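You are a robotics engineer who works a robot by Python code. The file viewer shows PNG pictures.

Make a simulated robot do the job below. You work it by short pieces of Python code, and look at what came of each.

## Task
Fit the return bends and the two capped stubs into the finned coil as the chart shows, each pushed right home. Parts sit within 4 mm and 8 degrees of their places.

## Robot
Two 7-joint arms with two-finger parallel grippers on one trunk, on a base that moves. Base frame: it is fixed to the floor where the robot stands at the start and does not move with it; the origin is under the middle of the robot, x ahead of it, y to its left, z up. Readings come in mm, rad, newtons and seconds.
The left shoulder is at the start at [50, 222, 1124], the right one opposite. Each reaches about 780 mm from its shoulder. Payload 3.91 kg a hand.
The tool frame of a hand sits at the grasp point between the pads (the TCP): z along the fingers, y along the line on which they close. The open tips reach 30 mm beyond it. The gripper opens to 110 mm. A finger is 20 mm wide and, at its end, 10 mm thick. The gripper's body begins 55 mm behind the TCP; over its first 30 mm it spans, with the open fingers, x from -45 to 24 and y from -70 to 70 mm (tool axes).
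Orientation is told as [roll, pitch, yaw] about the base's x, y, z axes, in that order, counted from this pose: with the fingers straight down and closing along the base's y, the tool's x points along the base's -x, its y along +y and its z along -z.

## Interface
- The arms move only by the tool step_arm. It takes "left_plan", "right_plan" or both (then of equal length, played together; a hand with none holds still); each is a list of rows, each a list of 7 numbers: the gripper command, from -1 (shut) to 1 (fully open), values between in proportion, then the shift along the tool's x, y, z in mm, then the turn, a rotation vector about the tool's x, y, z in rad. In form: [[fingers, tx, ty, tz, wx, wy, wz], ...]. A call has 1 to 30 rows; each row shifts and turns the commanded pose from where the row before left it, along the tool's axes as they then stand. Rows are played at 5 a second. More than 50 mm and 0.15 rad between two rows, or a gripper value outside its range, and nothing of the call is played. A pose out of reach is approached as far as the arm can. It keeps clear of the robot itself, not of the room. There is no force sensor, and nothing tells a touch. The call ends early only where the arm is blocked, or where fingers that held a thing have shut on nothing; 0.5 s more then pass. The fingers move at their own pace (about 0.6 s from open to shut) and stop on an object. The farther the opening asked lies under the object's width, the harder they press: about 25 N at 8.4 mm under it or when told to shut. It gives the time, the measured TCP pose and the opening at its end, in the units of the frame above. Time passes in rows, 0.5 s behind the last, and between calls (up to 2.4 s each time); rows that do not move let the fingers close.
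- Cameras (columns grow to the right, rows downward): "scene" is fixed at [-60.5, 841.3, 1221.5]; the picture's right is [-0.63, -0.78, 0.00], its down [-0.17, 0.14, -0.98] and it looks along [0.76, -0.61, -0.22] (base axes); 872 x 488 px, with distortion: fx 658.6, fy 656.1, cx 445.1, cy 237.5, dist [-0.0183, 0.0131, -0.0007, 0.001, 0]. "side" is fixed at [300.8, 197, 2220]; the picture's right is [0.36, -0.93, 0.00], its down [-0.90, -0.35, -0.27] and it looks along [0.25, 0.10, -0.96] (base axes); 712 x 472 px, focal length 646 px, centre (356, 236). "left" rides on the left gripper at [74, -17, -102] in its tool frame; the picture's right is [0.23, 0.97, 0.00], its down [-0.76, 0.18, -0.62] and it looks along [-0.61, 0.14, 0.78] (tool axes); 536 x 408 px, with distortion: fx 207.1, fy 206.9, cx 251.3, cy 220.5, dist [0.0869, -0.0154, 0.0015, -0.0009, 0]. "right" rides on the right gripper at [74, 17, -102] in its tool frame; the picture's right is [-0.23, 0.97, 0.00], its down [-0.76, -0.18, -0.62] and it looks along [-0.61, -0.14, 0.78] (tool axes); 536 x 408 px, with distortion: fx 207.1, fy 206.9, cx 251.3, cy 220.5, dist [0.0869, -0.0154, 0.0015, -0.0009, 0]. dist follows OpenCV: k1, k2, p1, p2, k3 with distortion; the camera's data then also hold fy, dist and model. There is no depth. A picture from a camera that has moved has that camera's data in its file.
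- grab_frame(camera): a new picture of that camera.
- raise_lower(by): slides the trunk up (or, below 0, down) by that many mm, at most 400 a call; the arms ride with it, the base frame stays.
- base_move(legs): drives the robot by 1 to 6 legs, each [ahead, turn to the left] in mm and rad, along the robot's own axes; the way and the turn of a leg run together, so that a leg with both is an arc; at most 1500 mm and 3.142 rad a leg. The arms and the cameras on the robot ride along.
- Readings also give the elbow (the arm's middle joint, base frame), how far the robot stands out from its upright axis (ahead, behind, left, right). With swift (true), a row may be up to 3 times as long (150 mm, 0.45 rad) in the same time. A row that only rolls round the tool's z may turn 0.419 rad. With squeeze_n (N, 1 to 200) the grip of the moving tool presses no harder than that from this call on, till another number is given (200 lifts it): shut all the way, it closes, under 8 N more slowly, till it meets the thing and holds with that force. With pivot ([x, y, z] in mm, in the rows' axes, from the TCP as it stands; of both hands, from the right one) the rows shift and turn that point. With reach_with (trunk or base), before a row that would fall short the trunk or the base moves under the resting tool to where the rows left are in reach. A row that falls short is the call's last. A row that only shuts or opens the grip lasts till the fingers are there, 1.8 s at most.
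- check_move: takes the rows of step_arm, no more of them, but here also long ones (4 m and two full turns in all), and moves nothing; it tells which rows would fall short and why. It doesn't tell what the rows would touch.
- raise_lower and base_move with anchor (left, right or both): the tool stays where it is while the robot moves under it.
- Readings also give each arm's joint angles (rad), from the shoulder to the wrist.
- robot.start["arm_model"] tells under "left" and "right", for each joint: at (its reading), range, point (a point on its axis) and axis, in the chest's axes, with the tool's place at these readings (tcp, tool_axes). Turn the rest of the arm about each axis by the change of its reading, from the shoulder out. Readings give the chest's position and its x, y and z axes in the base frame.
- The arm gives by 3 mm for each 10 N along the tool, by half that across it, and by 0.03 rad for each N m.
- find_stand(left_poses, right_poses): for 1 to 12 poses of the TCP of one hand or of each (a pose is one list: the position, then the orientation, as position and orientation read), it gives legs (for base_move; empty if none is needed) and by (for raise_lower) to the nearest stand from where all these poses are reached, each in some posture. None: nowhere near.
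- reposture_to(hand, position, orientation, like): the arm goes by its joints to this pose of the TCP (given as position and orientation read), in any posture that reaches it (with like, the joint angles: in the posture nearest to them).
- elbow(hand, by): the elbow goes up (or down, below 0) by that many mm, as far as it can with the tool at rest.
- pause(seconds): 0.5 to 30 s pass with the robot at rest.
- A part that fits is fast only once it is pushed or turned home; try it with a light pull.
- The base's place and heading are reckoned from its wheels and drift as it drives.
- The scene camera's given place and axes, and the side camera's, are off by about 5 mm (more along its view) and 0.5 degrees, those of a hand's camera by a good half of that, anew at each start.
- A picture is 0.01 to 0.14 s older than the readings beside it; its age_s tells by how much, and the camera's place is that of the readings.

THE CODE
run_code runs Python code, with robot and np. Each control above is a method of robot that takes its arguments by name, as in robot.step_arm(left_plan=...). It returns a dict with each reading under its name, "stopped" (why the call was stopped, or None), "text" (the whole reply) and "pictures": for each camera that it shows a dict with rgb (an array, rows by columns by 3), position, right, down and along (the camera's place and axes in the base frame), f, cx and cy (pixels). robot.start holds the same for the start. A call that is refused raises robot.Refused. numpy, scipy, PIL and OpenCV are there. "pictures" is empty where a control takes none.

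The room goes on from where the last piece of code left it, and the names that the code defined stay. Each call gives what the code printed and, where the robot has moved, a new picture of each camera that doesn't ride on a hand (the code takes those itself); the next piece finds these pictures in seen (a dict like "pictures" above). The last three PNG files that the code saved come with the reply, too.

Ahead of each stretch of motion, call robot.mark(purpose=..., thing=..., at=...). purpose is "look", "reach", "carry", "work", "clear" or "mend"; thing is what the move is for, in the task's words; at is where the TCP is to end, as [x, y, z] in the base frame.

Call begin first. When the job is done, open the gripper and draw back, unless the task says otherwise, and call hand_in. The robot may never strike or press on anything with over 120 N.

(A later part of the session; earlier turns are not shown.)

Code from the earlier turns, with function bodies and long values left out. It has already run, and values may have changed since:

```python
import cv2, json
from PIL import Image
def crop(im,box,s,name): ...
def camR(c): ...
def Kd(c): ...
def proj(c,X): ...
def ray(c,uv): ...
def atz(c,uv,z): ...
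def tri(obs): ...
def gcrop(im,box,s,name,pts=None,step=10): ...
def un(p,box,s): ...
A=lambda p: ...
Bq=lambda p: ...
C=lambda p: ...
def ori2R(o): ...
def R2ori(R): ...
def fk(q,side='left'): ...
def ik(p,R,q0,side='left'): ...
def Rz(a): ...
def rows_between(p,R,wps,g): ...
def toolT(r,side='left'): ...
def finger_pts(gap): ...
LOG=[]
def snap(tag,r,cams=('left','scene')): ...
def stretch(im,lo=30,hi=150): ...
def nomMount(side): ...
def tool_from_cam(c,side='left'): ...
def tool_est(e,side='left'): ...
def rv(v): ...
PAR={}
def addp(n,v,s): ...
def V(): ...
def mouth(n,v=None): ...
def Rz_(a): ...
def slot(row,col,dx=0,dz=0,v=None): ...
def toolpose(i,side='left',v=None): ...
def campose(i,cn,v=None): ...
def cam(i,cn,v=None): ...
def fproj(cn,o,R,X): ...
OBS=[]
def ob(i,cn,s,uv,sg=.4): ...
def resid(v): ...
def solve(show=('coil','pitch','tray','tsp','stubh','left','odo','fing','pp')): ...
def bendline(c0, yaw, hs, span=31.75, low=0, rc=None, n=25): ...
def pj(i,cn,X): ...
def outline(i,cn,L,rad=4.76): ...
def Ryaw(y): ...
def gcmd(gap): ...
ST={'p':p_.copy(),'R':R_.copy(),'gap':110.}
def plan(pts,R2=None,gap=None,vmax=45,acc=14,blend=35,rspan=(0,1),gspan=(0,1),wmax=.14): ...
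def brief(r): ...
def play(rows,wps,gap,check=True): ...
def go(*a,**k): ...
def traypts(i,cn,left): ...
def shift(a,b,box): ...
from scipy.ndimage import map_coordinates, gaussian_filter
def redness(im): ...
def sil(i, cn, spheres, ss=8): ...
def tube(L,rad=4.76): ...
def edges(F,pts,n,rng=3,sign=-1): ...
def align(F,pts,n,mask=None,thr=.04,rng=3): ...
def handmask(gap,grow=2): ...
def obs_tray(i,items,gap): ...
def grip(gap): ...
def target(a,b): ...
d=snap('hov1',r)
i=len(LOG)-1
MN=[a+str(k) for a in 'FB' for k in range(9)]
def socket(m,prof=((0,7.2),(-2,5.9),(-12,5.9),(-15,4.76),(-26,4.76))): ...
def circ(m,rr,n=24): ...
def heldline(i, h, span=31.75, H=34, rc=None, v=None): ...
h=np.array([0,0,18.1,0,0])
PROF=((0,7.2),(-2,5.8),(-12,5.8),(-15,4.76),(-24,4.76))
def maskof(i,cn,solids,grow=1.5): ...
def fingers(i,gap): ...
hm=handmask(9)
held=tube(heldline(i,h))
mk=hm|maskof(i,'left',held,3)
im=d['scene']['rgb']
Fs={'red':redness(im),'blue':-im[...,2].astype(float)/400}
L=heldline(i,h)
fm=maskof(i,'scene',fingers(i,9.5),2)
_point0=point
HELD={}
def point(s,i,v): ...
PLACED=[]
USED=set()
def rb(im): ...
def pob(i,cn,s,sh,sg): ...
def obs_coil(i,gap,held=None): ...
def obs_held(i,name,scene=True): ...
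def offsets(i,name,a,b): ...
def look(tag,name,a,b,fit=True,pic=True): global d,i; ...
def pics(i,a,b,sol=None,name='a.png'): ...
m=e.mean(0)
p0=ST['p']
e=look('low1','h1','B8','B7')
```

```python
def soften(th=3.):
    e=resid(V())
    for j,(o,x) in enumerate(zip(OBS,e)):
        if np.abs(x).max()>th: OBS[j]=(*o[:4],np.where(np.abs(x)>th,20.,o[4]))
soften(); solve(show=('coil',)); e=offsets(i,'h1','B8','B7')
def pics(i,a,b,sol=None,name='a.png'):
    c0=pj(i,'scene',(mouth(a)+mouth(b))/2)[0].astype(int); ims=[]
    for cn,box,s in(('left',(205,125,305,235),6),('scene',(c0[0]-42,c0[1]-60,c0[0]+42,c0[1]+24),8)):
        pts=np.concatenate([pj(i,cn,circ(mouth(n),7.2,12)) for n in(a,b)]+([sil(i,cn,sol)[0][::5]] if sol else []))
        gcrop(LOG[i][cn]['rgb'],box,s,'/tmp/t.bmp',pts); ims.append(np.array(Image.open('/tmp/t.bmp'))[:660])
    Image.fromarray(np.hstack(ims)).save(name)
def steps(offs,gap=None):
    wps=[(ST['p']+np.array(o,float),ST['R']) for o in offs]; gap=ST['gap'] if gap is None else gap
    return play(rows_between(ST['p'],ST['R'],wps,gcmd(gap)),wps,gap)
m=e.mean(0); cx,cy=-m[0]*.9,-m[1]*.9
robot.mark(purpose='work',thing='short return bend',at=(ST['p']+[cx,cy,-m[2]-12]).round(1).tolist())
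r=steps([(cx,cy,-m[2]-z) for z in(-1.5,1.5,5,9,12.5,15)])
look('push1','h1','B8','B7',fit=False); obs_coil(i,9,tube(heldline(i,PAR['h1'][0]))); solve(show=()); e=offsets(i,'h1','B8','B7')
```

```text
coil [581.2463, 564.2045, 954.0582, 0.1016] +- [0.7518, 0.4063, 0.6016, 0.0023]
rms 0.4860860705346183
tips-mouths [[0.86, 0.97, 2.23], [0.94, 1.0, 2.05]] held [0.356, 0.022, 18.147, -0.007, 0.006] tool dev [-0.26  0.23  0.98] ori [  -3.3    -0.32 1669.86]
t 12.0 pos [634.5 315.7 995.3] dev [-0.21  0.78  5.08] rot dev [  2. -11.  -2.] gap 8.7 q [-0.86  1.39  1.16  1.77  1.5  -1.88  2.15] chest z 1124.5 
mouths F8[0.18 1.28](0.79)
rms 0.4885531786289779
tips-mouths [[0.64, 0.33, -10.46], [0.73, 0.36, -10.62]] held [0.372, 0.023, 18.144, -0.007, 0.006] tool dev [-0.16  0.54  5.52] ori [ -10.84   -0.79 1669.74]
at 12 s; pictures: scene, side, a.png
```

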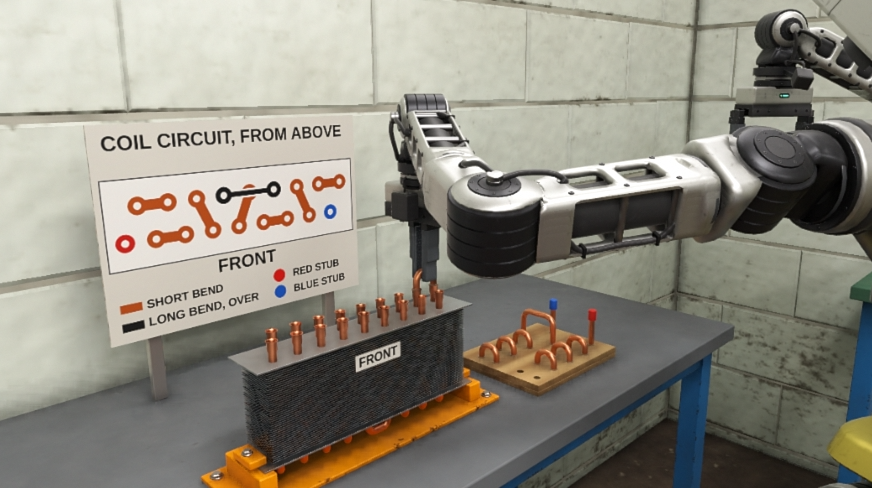

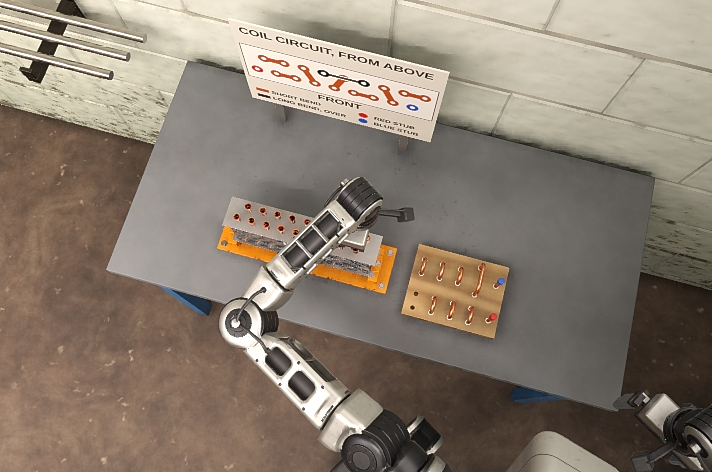

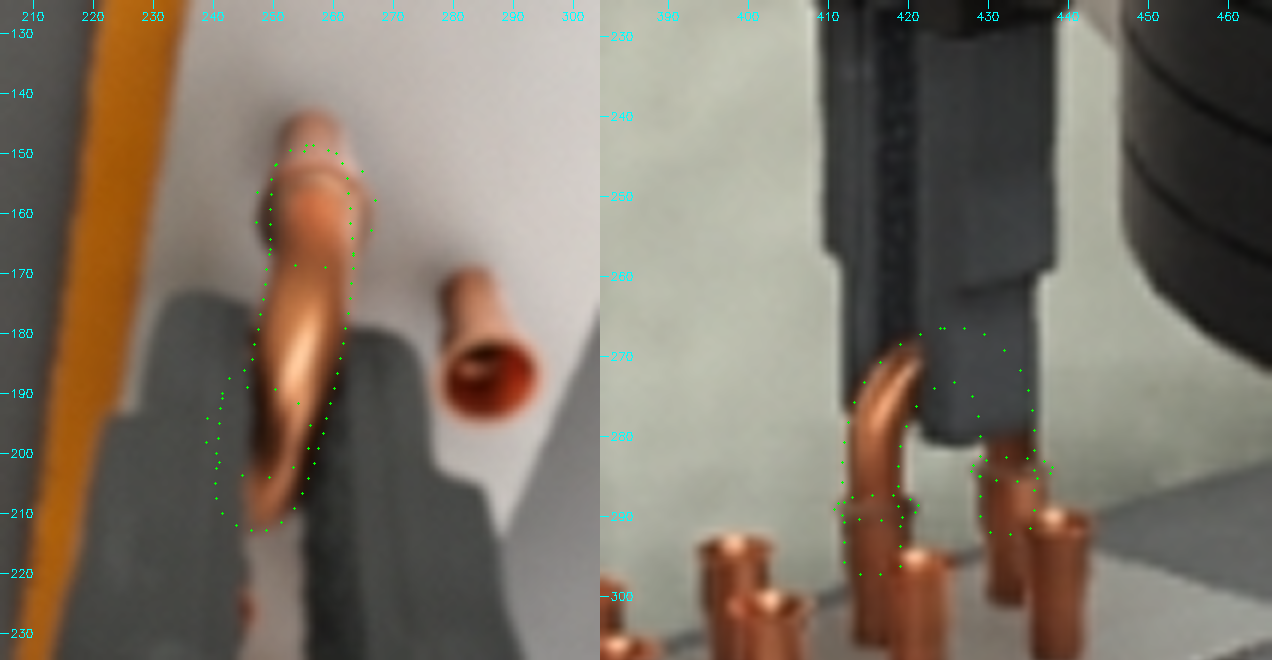

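```python
def slip(i,j,box=(247,172,262,216)):
    return shift(LOG[i]['left']['rgb'],LOG[j]['left']['rgb'],box)
def farend(i):
    F=rb(LOG[i]['left']['rgb']); ys=np.arange(200,240,.1); pr=np.mean([map_coordinates(F,[ys,np.full(len(ys),x)],order=3) for x in(247.5,248.5,249.5)],0)
    g=pr[:-20]-pr[20:]; return round(ys[10:-10][g.argmax()],1)
r=steps([(0,0,-2.5),(0,0,-5)])
look('push1b','h1','B8','B7',fit=False); obs_coil(i,9,tube(heldline(i,PAR['h1'][0]))); solve(show=()); e=offsets(i,'h1','B8','B7')
print([farend(k) for k in range(4,i+1)])
```

```text
t 12.6 pos [634.3 315.6 995.2] dev [-0.41  0.68  9.98] rot dev [  3. -13.  -4.] gap 8.7 q [-0.86  1.39  1.16  1.77  1.5  -1.88  2.15] chest z 1125.4 
mouths F8[0.69 0.88](0.80)
rms 0.4894832749998149
tips-mouths [[0.81, -0.08, -10.3], [0.95, -0.04, -10.45]] held [0.386, 0.022, 18.143, -0.007, 0.006] tool dev [-0.23  0.14 10.74] ori [ -13.15   -1.48 1668.32]
[np.float64(213.0), np.float64(212.2), np.float64(211.9), np.float64(212.2), np.float64(212.2)]
at 13 s; pictures: scene, side, a.png
```

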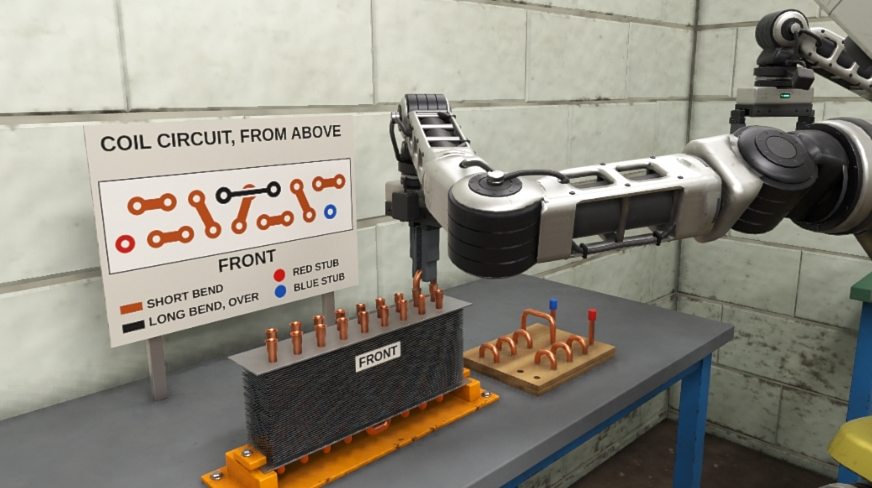

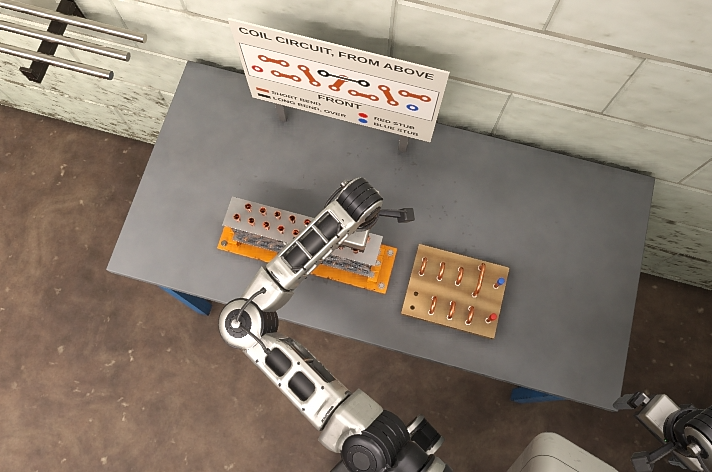

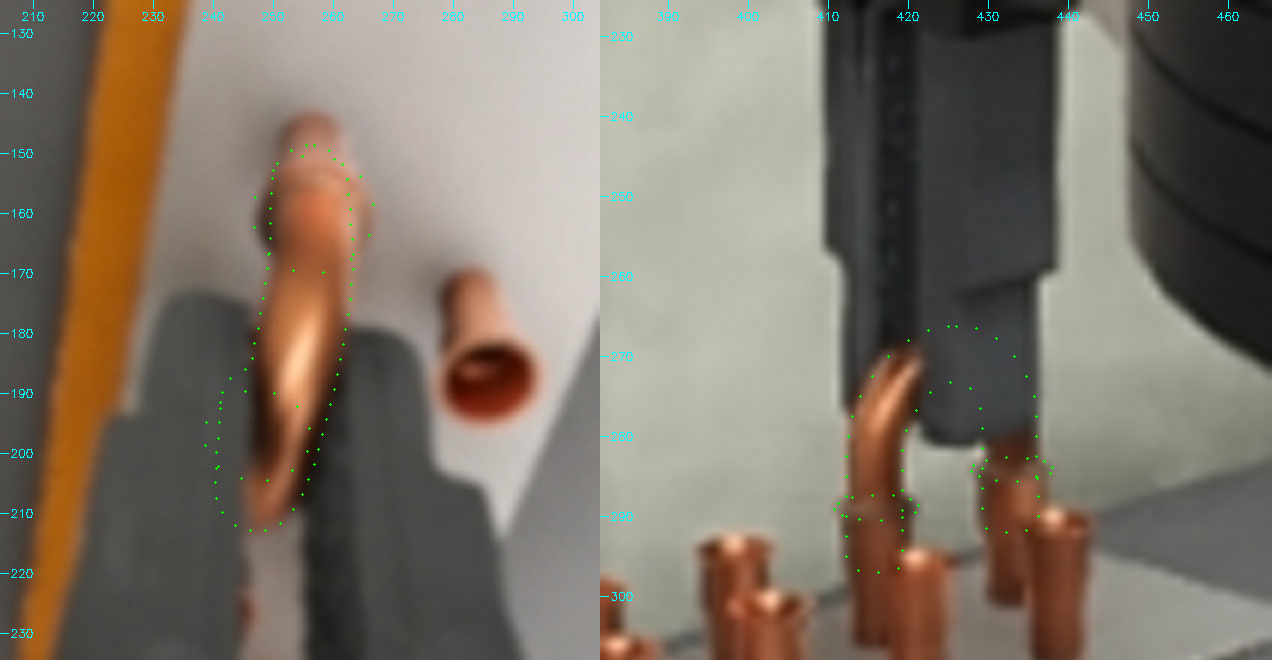

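```python
r=steps([(0,0,1.5),(0,0,3)])
look('pull1','h1','B8','B7',fit=False); obs_coil(i,9,tube(heldline(i,PAR['h1'][0]))); solve(show=()); e=offsets(i,'h1','B8','B7')
print([farend(k) for k in range(4,i+1)]); print(r['text'])
```

```text
t 13.2 pos [634.5 315.5 995.3] dev [-0.21  0.58  7.08] rot dev [  2. -13.  -2.] gap 8.7 q [-0.85  1.39  1.16  1.77  1.5  -1.88  2.15] chest z 1125.1 
mouths F8[0.59 0.64](0.80)
rms 0.48929595471226056
tips-mouths [[0.74, -0.09, -10.54], [0.82, -0.05, -10.69]] held [0.395, 0.021, 18.142, -0.007, 0.006] tool dev [-0.39  0.17  7.54] ori [ -12.44   -1.6  1670.53]
[np.float64(213.0), np.float64(212.2), np.float64(211.9), np.float64(212.2), np.float64(212.2), np.float64(212.4)]
clock: 13.2
left_position: [634.5, 315.5, 995.3]
left_orientation: [-0.013, -0.001, 1.671]
left_finger_gap: 8.7
left_joint angles: [-0.853, 1.391, 1.162, 1.768, 1.503, -1.88, 2.15]
left_elbow: [381.0, 428.1, 1095.2]
right_position: [456.3, -267.1, 1120.8]
right_orientation: [0.002, 0.001, -0.451]
right_finger_gap: 110.2
right_joint angles: [1.752, 0.401, -1.175, 1.679, -1.332, 2.009, -1.775]
right_elbow: [283.2, -458.3, 1180.6]
left joints allow a turn about the tool's z of: [5.061, -0.873]
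trunk travel left (down, up): [-366.0, 116.0]
robot x, y, heading: [130.0, -29.9, -0.447]
stands out: [441.0, 293.0, 580.0, 389.0]
chest position: [130.8, -30.0, 1125.1]
chest axes: [[0.9007, -0.4344, 0.001], [0.4344, 0.9007, 0.001], [-0.0013, -0.0005, 1.0]]
at 13 s; pictures: scene, side, a.png
```

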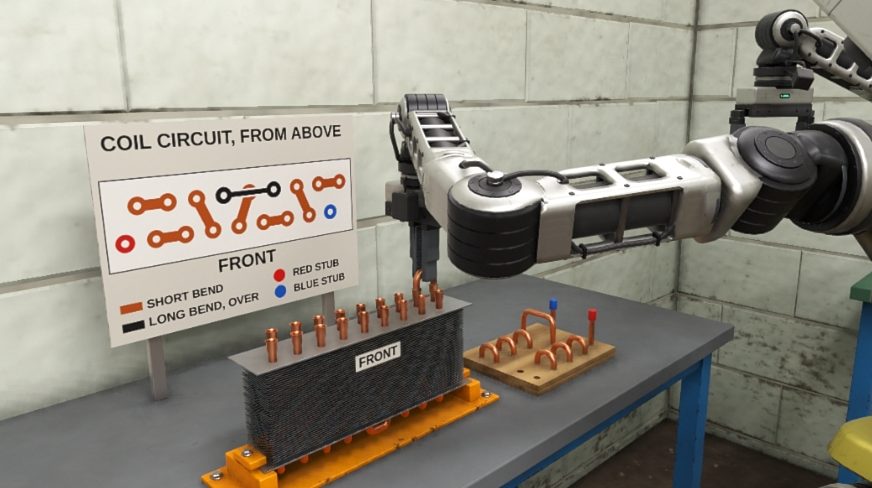

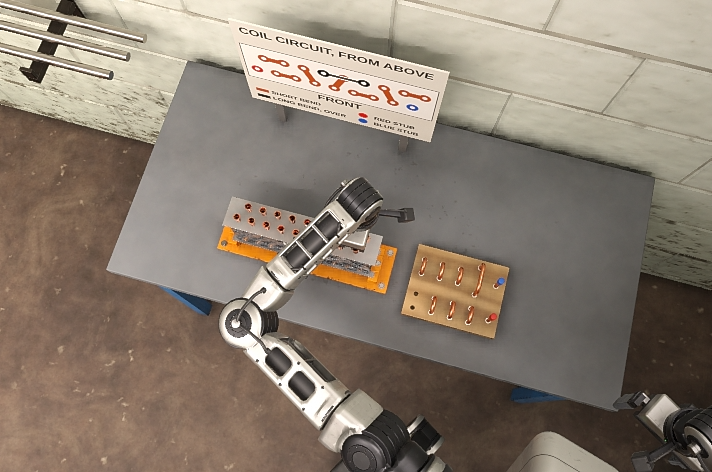

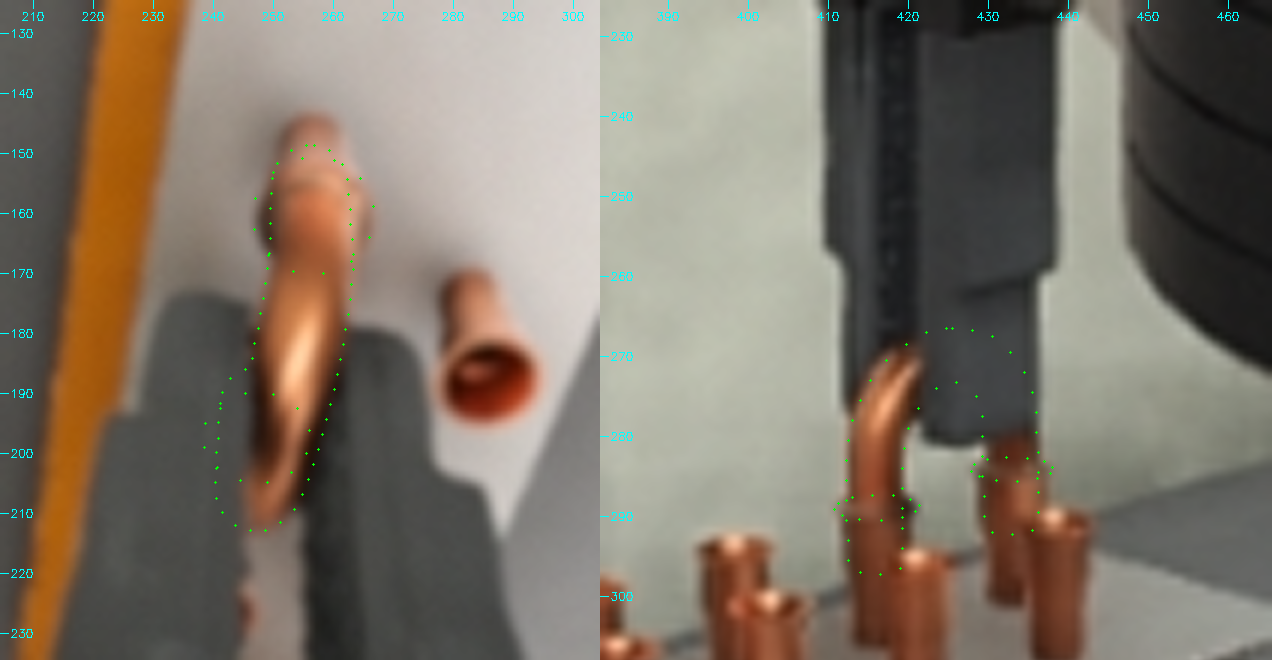

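```python
r=steps([(0,0,3),(0,0,6.5)])
look('pull1b','h1','B8','B7',fit=False,pic=False); obs_coil(i,9,tube(heldline(i,PAR['h1'][0]))); solve(show=()); e=offsets(i,'h1','B8','B7')
print([farend(k) for k in range(4,i+1)],r['chest axes'])
```

```text
t 14.0 pos [634.5 315.9 995.4] dev [-0.21  0.98  0.68] rot dev [ 1. -9. -2.] gap 8.7 q [-0.85  1.39  1.16  1.77  1.51 -1.89  2.15] chest z 1124.8 
mouths F8[-0.24 -0.23](0.80)
rms 0.48840538337281525
tips-mouths [[0.99, -0.25, -10.35], [1.08, -0.22, -10.57]] held [0.392, 0.022, 18.143, -0.007, 0.006] tool dev [0.18 0.14 1.18] ori [  -6.93    0.67 1669.99]
[np.float64(213.0), np.float64(212.2), np.float64(211.9), np.float64(212.2), np.float64(212.2), np.float64(212.4), np.float64(212.4)] [[0.9007, -0.4344, -0.0001], [0.4344, 0.9007, 0.0], [0.0001, 0.0, 1.0]]
at 14 s; pictures: scene, side
```

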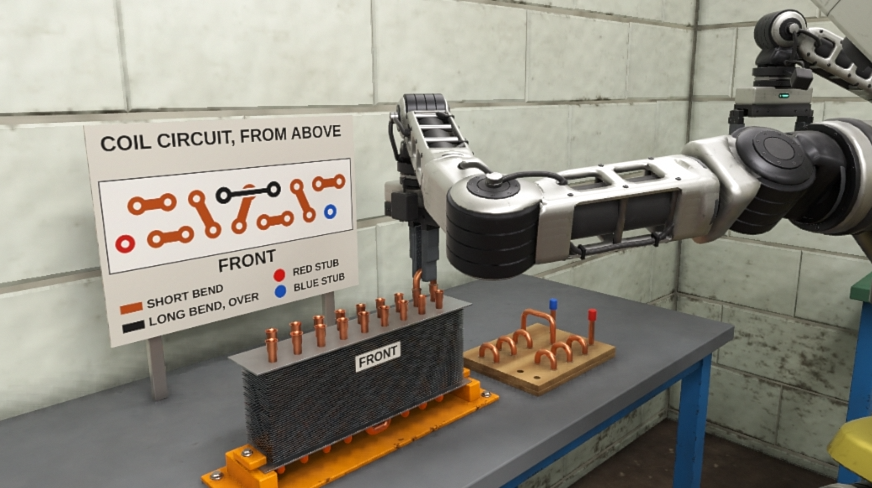

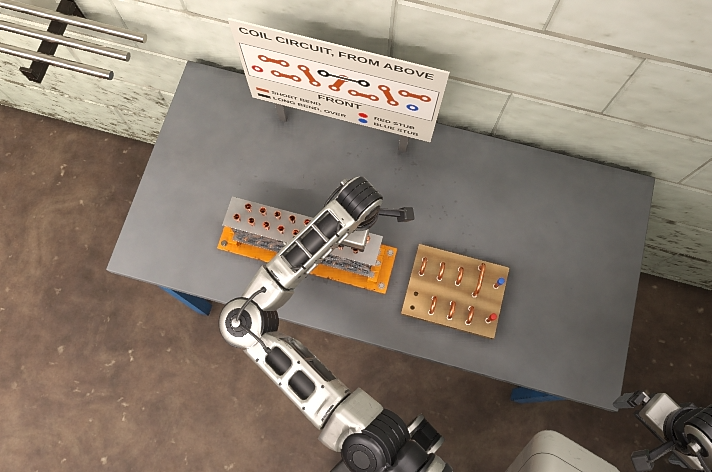

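```python
def load(r):
    Ax=np.array(r['chest axes']); z=(Ax[2]-Ax[:,2])/2*np.array([1,1,0]) if False else Ax[2]
    u=np.array(r['left_position'])[:2]-np.array(r['chest position'])[:2]; return round(-1e3*z[:2]@u/np.linalg.norm(u),2)
r=steps([(0,0,1.5),(0,0,3)])
look('pull1c','h1','B8','B7',fit=False); obs_coil(i,9,tube(heldline(i,PAR['h1'][0]))); solve(show=()); e=offsets(i,'h1','B8','B7')
print([farend(k) for k in range(4,i+1)]); print([(e_['tag'],float(load(e_['r']))) for e_ in LOG])
```

```text
t 14.7 pos [635.6 315.6 997.3] dev [ 0.89  0.68 -0.42] rot dev [ 1. -5. -3.] gap 8.7 q [-0.84  1.4   1.16  1.76  1.51 -1.89  2.15] chest z 1125.0 
mouths F8[-1.22 -0.27](0.77)
rms 0.4913803445470486
tips-mouths [[1.2, 0.06, -8.06], [1.3, 0.09, -8.23]] held [0.385, 0.023, 18.146, -0.007, 0.006] tool dev [0.59 0.41 0.47] ori [  -5.22   -0.55 1669.48]
[np.float64(213.0), np.float64(212.2), np.float64(211.9), np.float64(212.2), np.float64(212.2), np.float64(212.4), np.float64(212.4), np.float64(212.5)]
[('start', 0.0), ('stand', -0.02), ('pre1', -0.01), ('at1', 0.0), ('grip1', 0.09), ('hov1', 0.0), ('low1', 0.0), ('push1', 1.05), ('push1b', 1.96), ('pull1', 1.35), ('pull1b', -0.08), ('pull1c', 0.0)]
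at 15 s; pictures: scene, side, a.png
```

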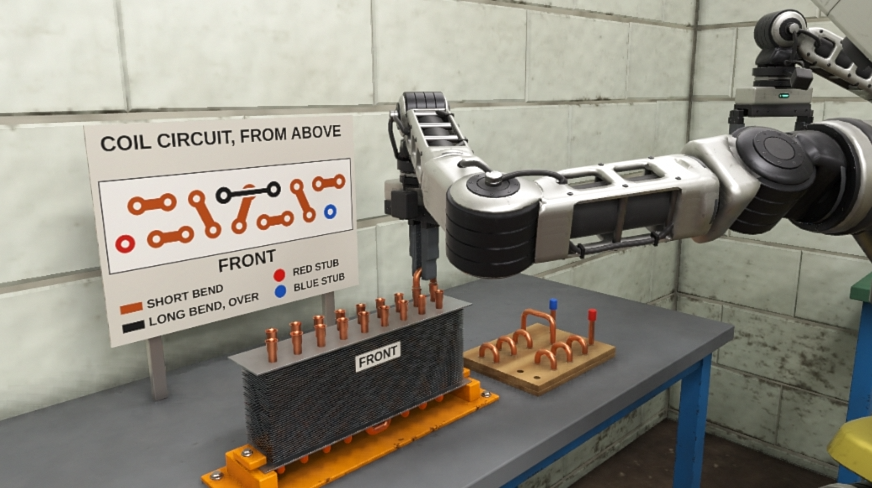

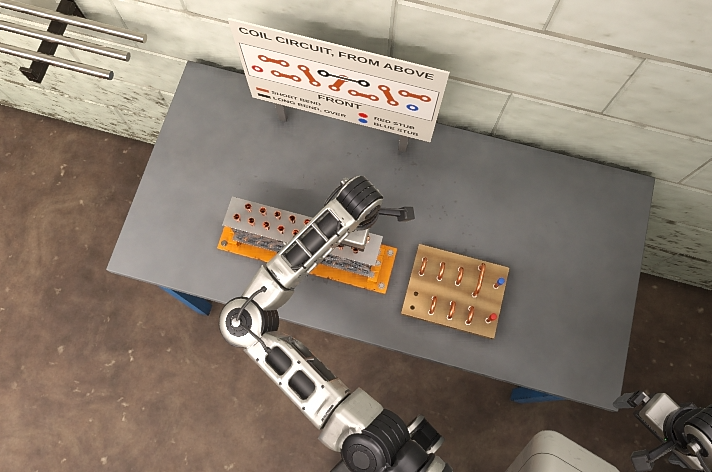

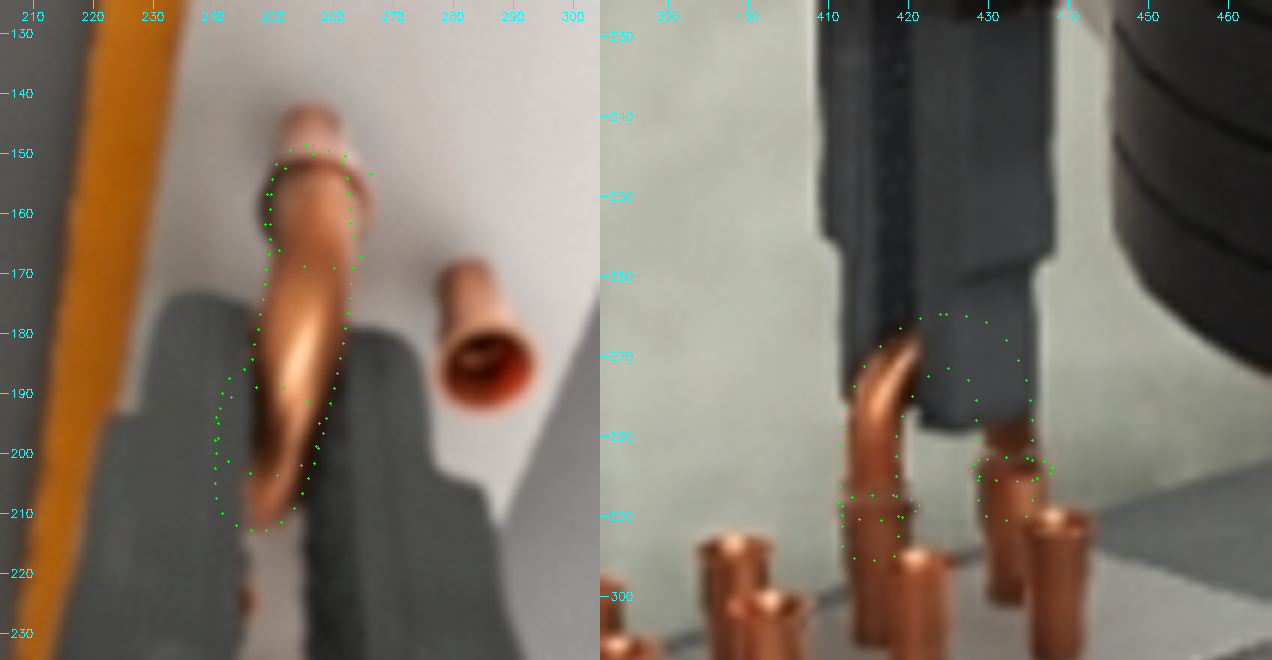

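```python
def strip(idx,cn,box,s,name):
    x0,y0,x1,y1=box; ims=[]
    for k in idx:
        c_=cv2.resize(np.ascontiguousarray(LOG[k][cn]['rgb'][y0:y1,x0:x1]),None,fx=s,fy=s,interpolation=cv2.INTER_CUBIC); cv2.putText(c_,LOG[k]['tag'],(5,15),0,.5,(0,255,255),1); ims.append(c_)
    Image.fromarray(np.hstack(ims)).save(name)
strip([4,5,6,8,11],'left',(243,135,271,180),11,'a.png')
strip([5,6,8,11],'scene',(408,255,442,310),11,'b.png')
gcrop(d['scene']['rgb'],(505,340,580,392),14,'c.png',np.concatenate([pj(i,'scene',circ(slot(0,0,s_),6,12)) for s_ in(-.5,.5)]))
```

```text
at 15 s; pictures: a.png, b.png, c.png
```

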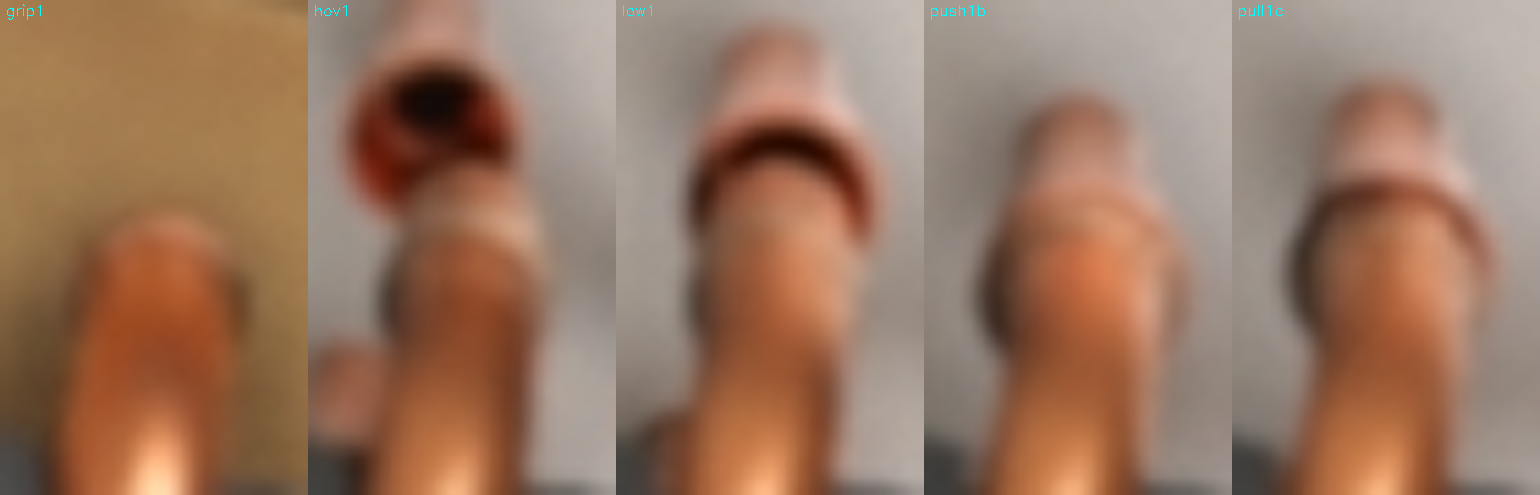

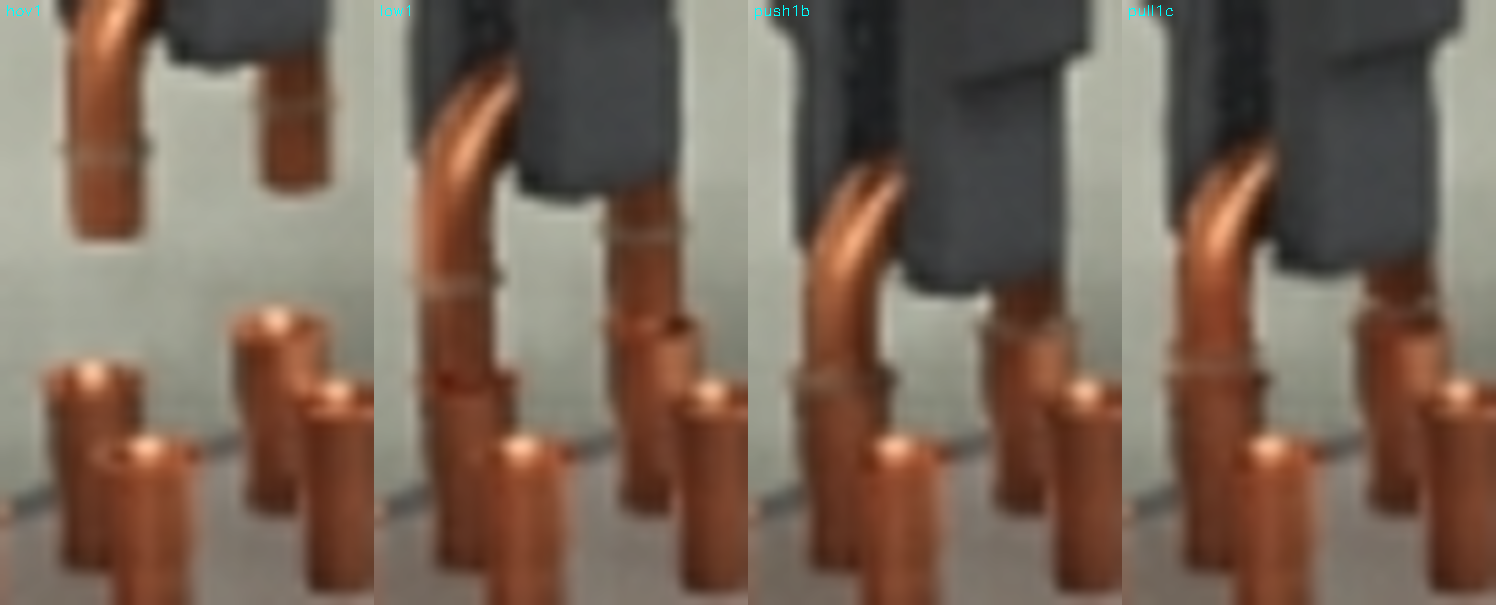

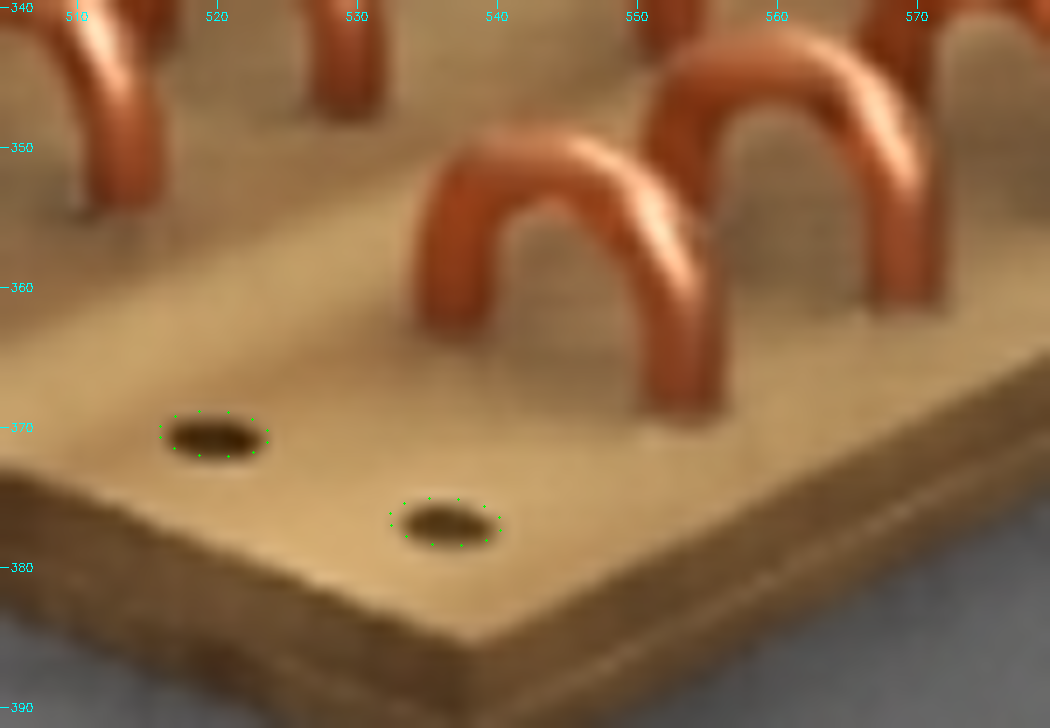

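```python
for k in range(7,12):
    print(LOG[k]['tag'],'F8',shift(LOG[8]['left']['rgb'],LOG[k]['left']['rgb'],(277,164,298,198)),'scene bend',shift(LOG[8]['scene']['rgb'],LOG[k]['scene']['rgb'],(409,277,422,286)),'scene finger',shift(LOG[8]['scene']['rgb'],LOG[k]['scene']['rgb'],(405,240,443,266)),'age',LOG[k]['left']['age_s'],LOG[k]['r']['chest axes'][2])
strip([7,8,9,10,11],'left',(243,135,271,180),10,'a.png')
strip([7,8,9,10,11],'scene',(408,262,442,302),9,'b.png')
```

```text
push1 F8 [-0.06 -0.19] scene bend [-0.06 -0.02] scene finger [-0.21 -0.22] age 0.047 [-0.001, -0.0004, 1.0]
push1b F8 [ 0. -0.] scene bend [-0. -0.] scene finger [-0.  0.] age 0.046 [-0.0019, -0.0007, 1.0]
pull1 F8 [-0.18  0.06] scene bend [0.05 0.14] scene finger [-0.05 -0.16] age 0.046 [-0.0013, -0.0005, 1.0]
pull1b F8 [-0.19 -0.26] scene bend [-0.08  0.02] scene finger [-0.29 -0.24] age 0.045 [0.0001, 0.0, 1.0]
pull1c F8 [-0.45 -2.13] scene bend [-0.1  -1.59] scene finger [-0.43 -1.87] age 0.028 [0.0, 0.0, 1.0]
at 15 s; pictures: a.png, b.png
```

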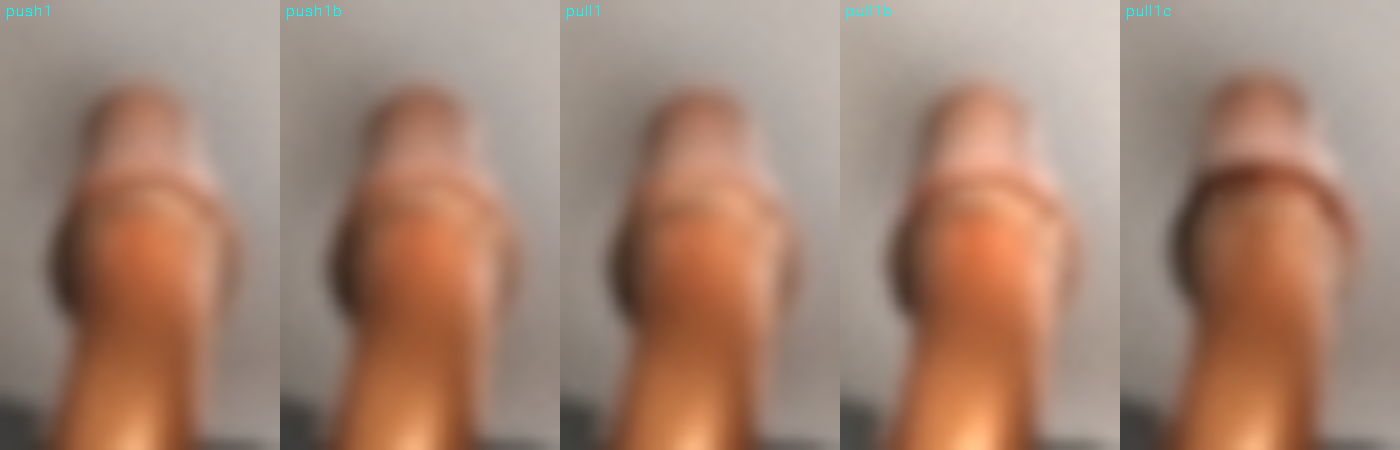

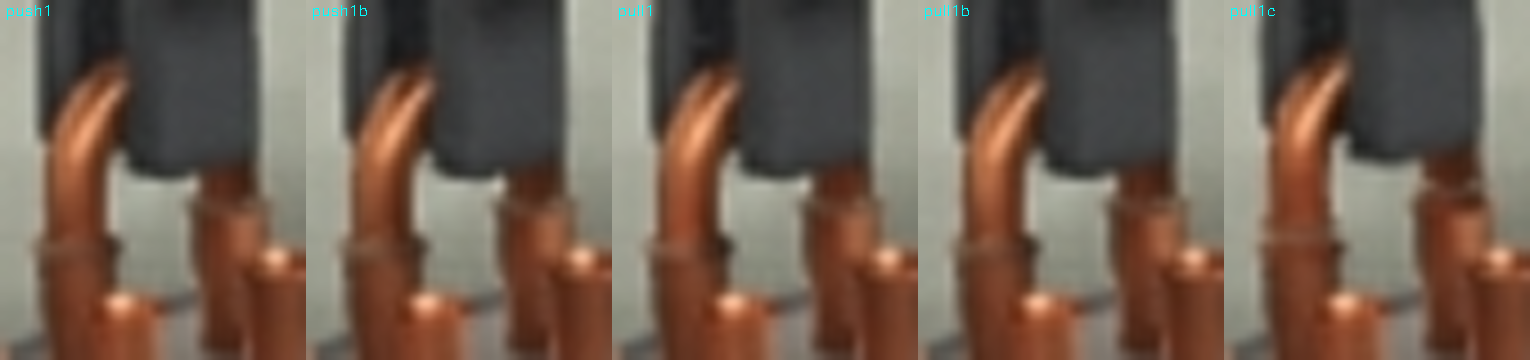

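```python
z0=ST['p'][2]-3
robot.mark(purpose='work',thing='short return bend',at=[float(ST['p'][0]-.8),float(ST['p'][1]),float(z0)])
r=steps([(-.4,0,4),(-.8,0,11),(-.8,0,18),(-.8,0,18),(-.8,0,13),(-.8,0,9),(-.8,0,5),(-.8,0,1),(-.8,0,-3),(-.8,0,-7),(-.8,0,-11),(-.8,0,-15)])
look('push1d','h1','B8','B7',fit=False); obs_coil(i,9,tube(heldline(i,PAR['h1'][0]))); solve(show=()); e=offsets(i,'h1','B8','B7')
print(farend(i),load(r),shift(LOG[8]['left']['rgb'],LOG[i]['left']['rgb'],(277,164,298,198)),shift(LOG[8]['scene']['rgb'],LOG[i]['scene']['rgb'],(405,240,443,266)))
```

```text
t 17.4 pos [634.2 314.2 990.4] dev [ 0.29 -0.72  7.68] rot dev [  4. -10.  -4.] gap 9.0 q [-0.83  1.38  1.14  1.77  1.5  -1.87  2.15] chest z 1125.5 
mouths F8[ 0.06 -0.1 ](0.68)
rms 0.4900716425124571
tips-mouths [[0.01, -0.11, -14.68], [0.15, -0.07, -14.79]] held [0.385, 0.023, 18.146, -0.007, 0.006] tool dev [-0.02  0.11  8.88] ori [ -10.15   -2.53 1668.52]
215.3 1.55 [-0.6  2.3] [0.36 2.71]
at 17 s; pictures: scene, side, a.png
```

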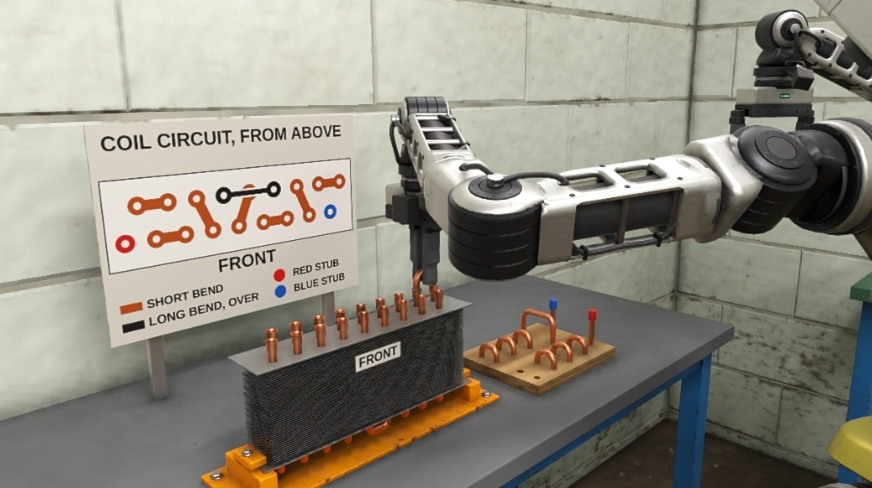

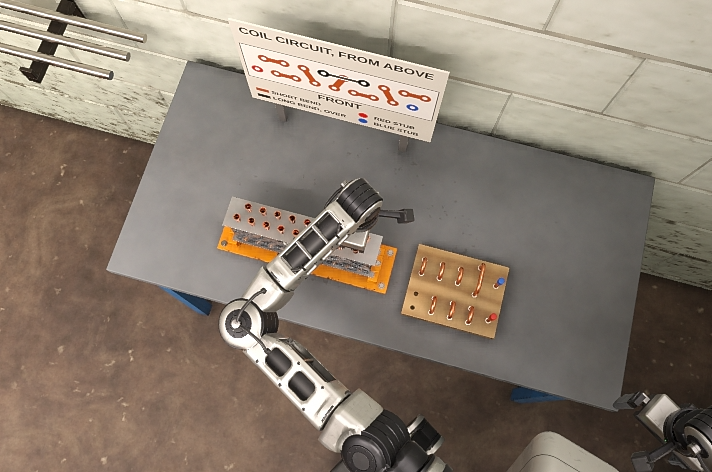

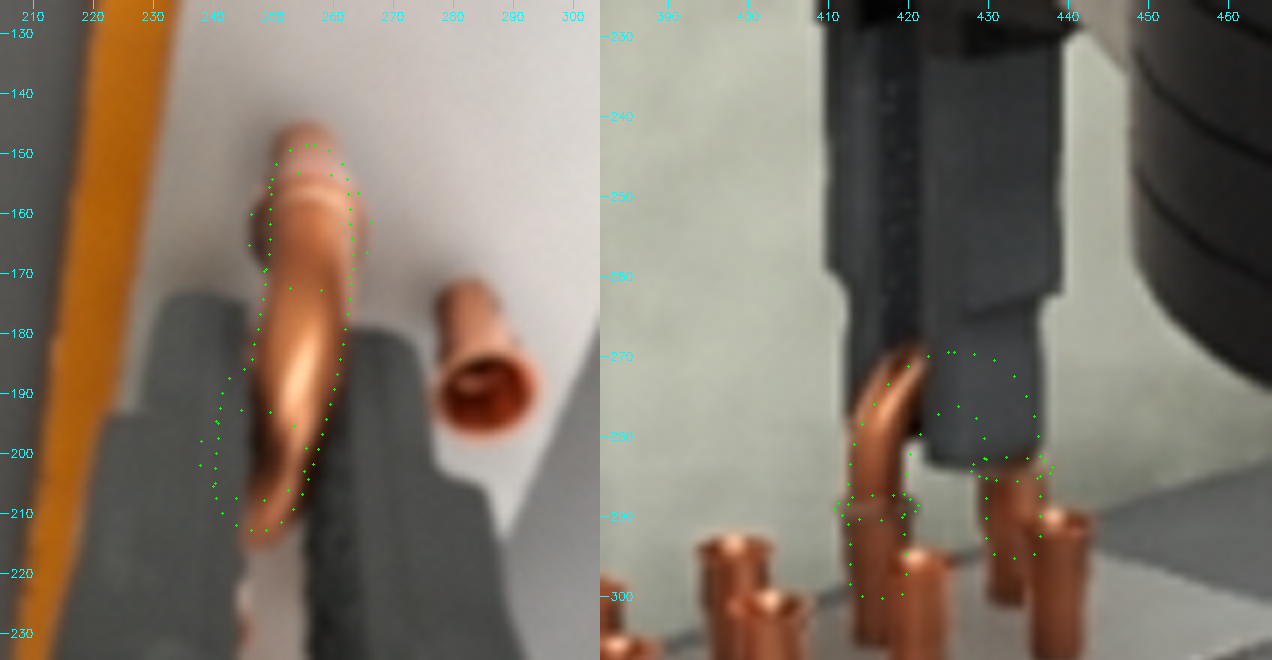

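```python
r=steps([(0,0,3),(0,0,6),(0,0,8),(0,0,8.7)])
look('pull1e','h1','B8','B7',fit=False,pic=False)
print(farend(i),load(r))
for k in (i-1,i):
    print(LOG[k]['tag'],'F8',shift(LOG[8]['left']['rgb'],LOG[k]['left']['rgb'],(277,164,298,200)),'scene bend',shift(LOG[8]['scene']['rgb'],LOG[k]['scene']['rgb'],(412,267,423,280)),'scene finger',shift(LOG[8]['scene']['rgb'],LOG[k]['scene']['rgb'],(405,240,443,266)),LOG[k]['r']['chest axes'])
strip([8,10,i-1,i],'left',(243,135,271,180),10,'a.png')
strip([8,10,i-1,i],'scene',(408,262,442,302),10,'b.png')
```

```text
t 18.2 pos [634.5 314.2 990.5] dev [ 0.59 -0.72 -0.92] rot dev [-1. -1. -6.] gap 8.8 q [-0.83  1.39  1.13  1.77  1.5  -1.88  2.15] chest z 1124.9 
215.5 0.22
push1d F8 [-0.61  2.27] scene bend [0.31 0.07] scene finger [0.36 2.71] [[0.9008, -0.4342, 0.001], [0.4342, 0.9008, 0.0013], [-0.0014, -0.0007, 1.0]]
pull1e F8 [-0.71  2.15] scene bend [ 0.32 -0.09] scene finger [0.11 2.47] [[0.9007, -0.4344, 0.0001], [0.4344, 0.9007, 0.0002], [-0.0002, -0.0001, 1.0]]
at 18 s; pictures: scene, side, a.png, b.png
```

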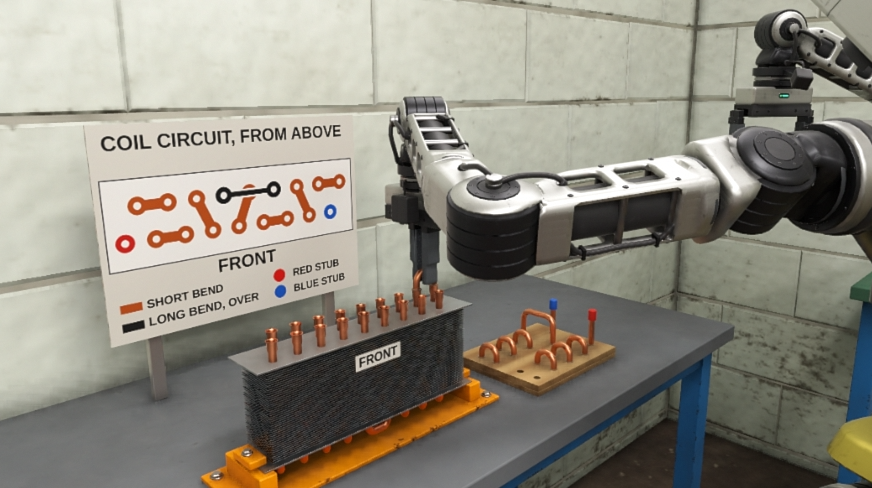

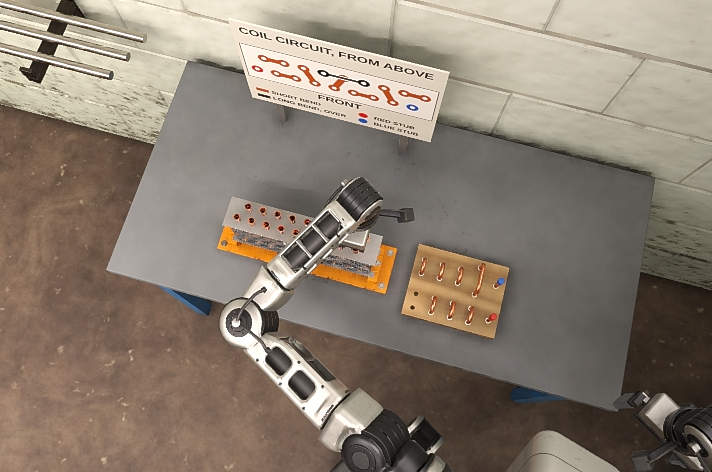

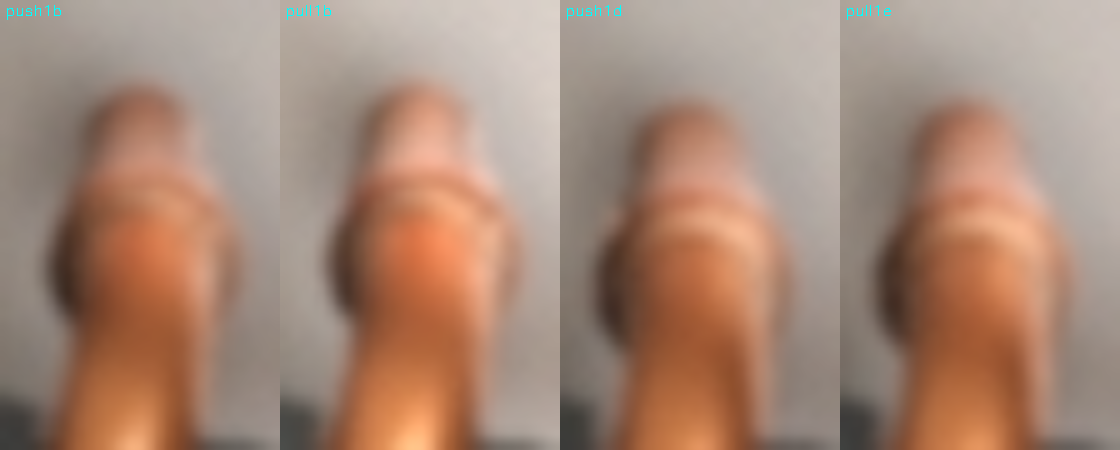

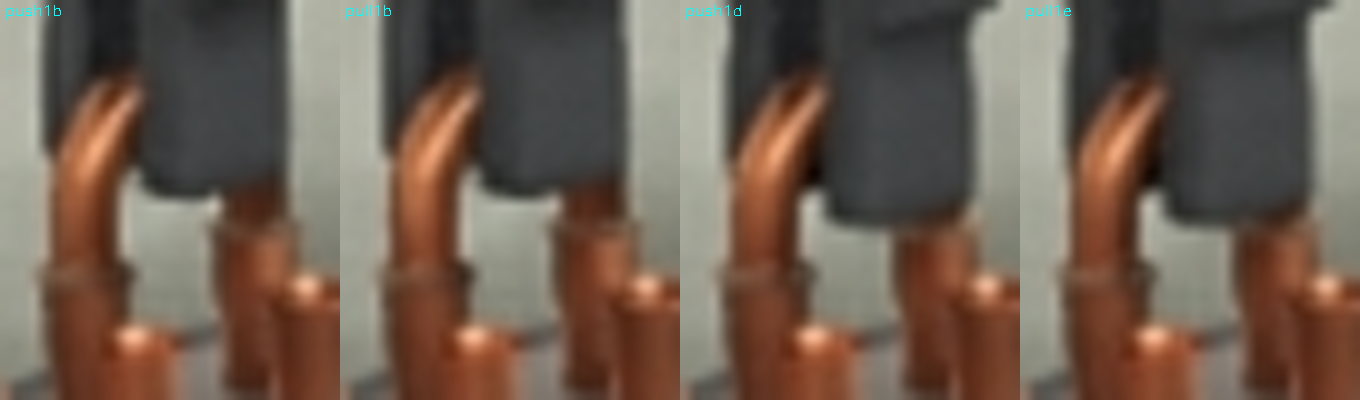

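```python
r=steps([(0,0,1.3)])
look('pull1f','h1','B8','B7',fit=False,pic=False)
print(farend(i),load(r))
for k in (i-1,i):
    print(LOG[k]['tag'],'F8',shift(LOG[8]['left']['rgb'],LOG[k]['left']['rgb'],(277,164,298,200)),'scene bend',shift(LOG[8]['scene']['rgb'],LOG[k]['scene']['rgb'],(412,267,423,280)),'scene finger',shift(LOG[8]['scene']['rgb'],LOG[k]['scene']['rgb'],(405,240,443,266)),LOG[k]['r']['chest axes'])
strip([i-2,i-1,i],'left',(243,135,271,180),10,'a.png')
```

```text
t 18.8 pos [633.8 314.8 991.9] dev [-0.11 -0.12 -0.82] rot dev [ 0. -1. -3.] gap 8.8 q [-0.83  1.39  1.13  1.77  1.5  -1.89  2.15] chest z 1125.0 
215.6 -0.08
pull1e F8 [-0.71  2.15] scene bend [ 0.32 -0.09] scene finger [0.11 2.47] [[0.9007, -0.4344, 0.0001], [0.4344, 0.9007, 0.0002], [-0.0002, -0.0001, 1.0]]
pull1f F8 [-0.96  1.27] scene bend [ 0.29 -0.36] scene finger [0.07 2.05] [[0.9008, -0.4343, -0.0001], [0.4343, 0.9008, 0.0], [0.0001, 0.0, 1.0]]
at 19 s; pictures: scene, side, a.png
```

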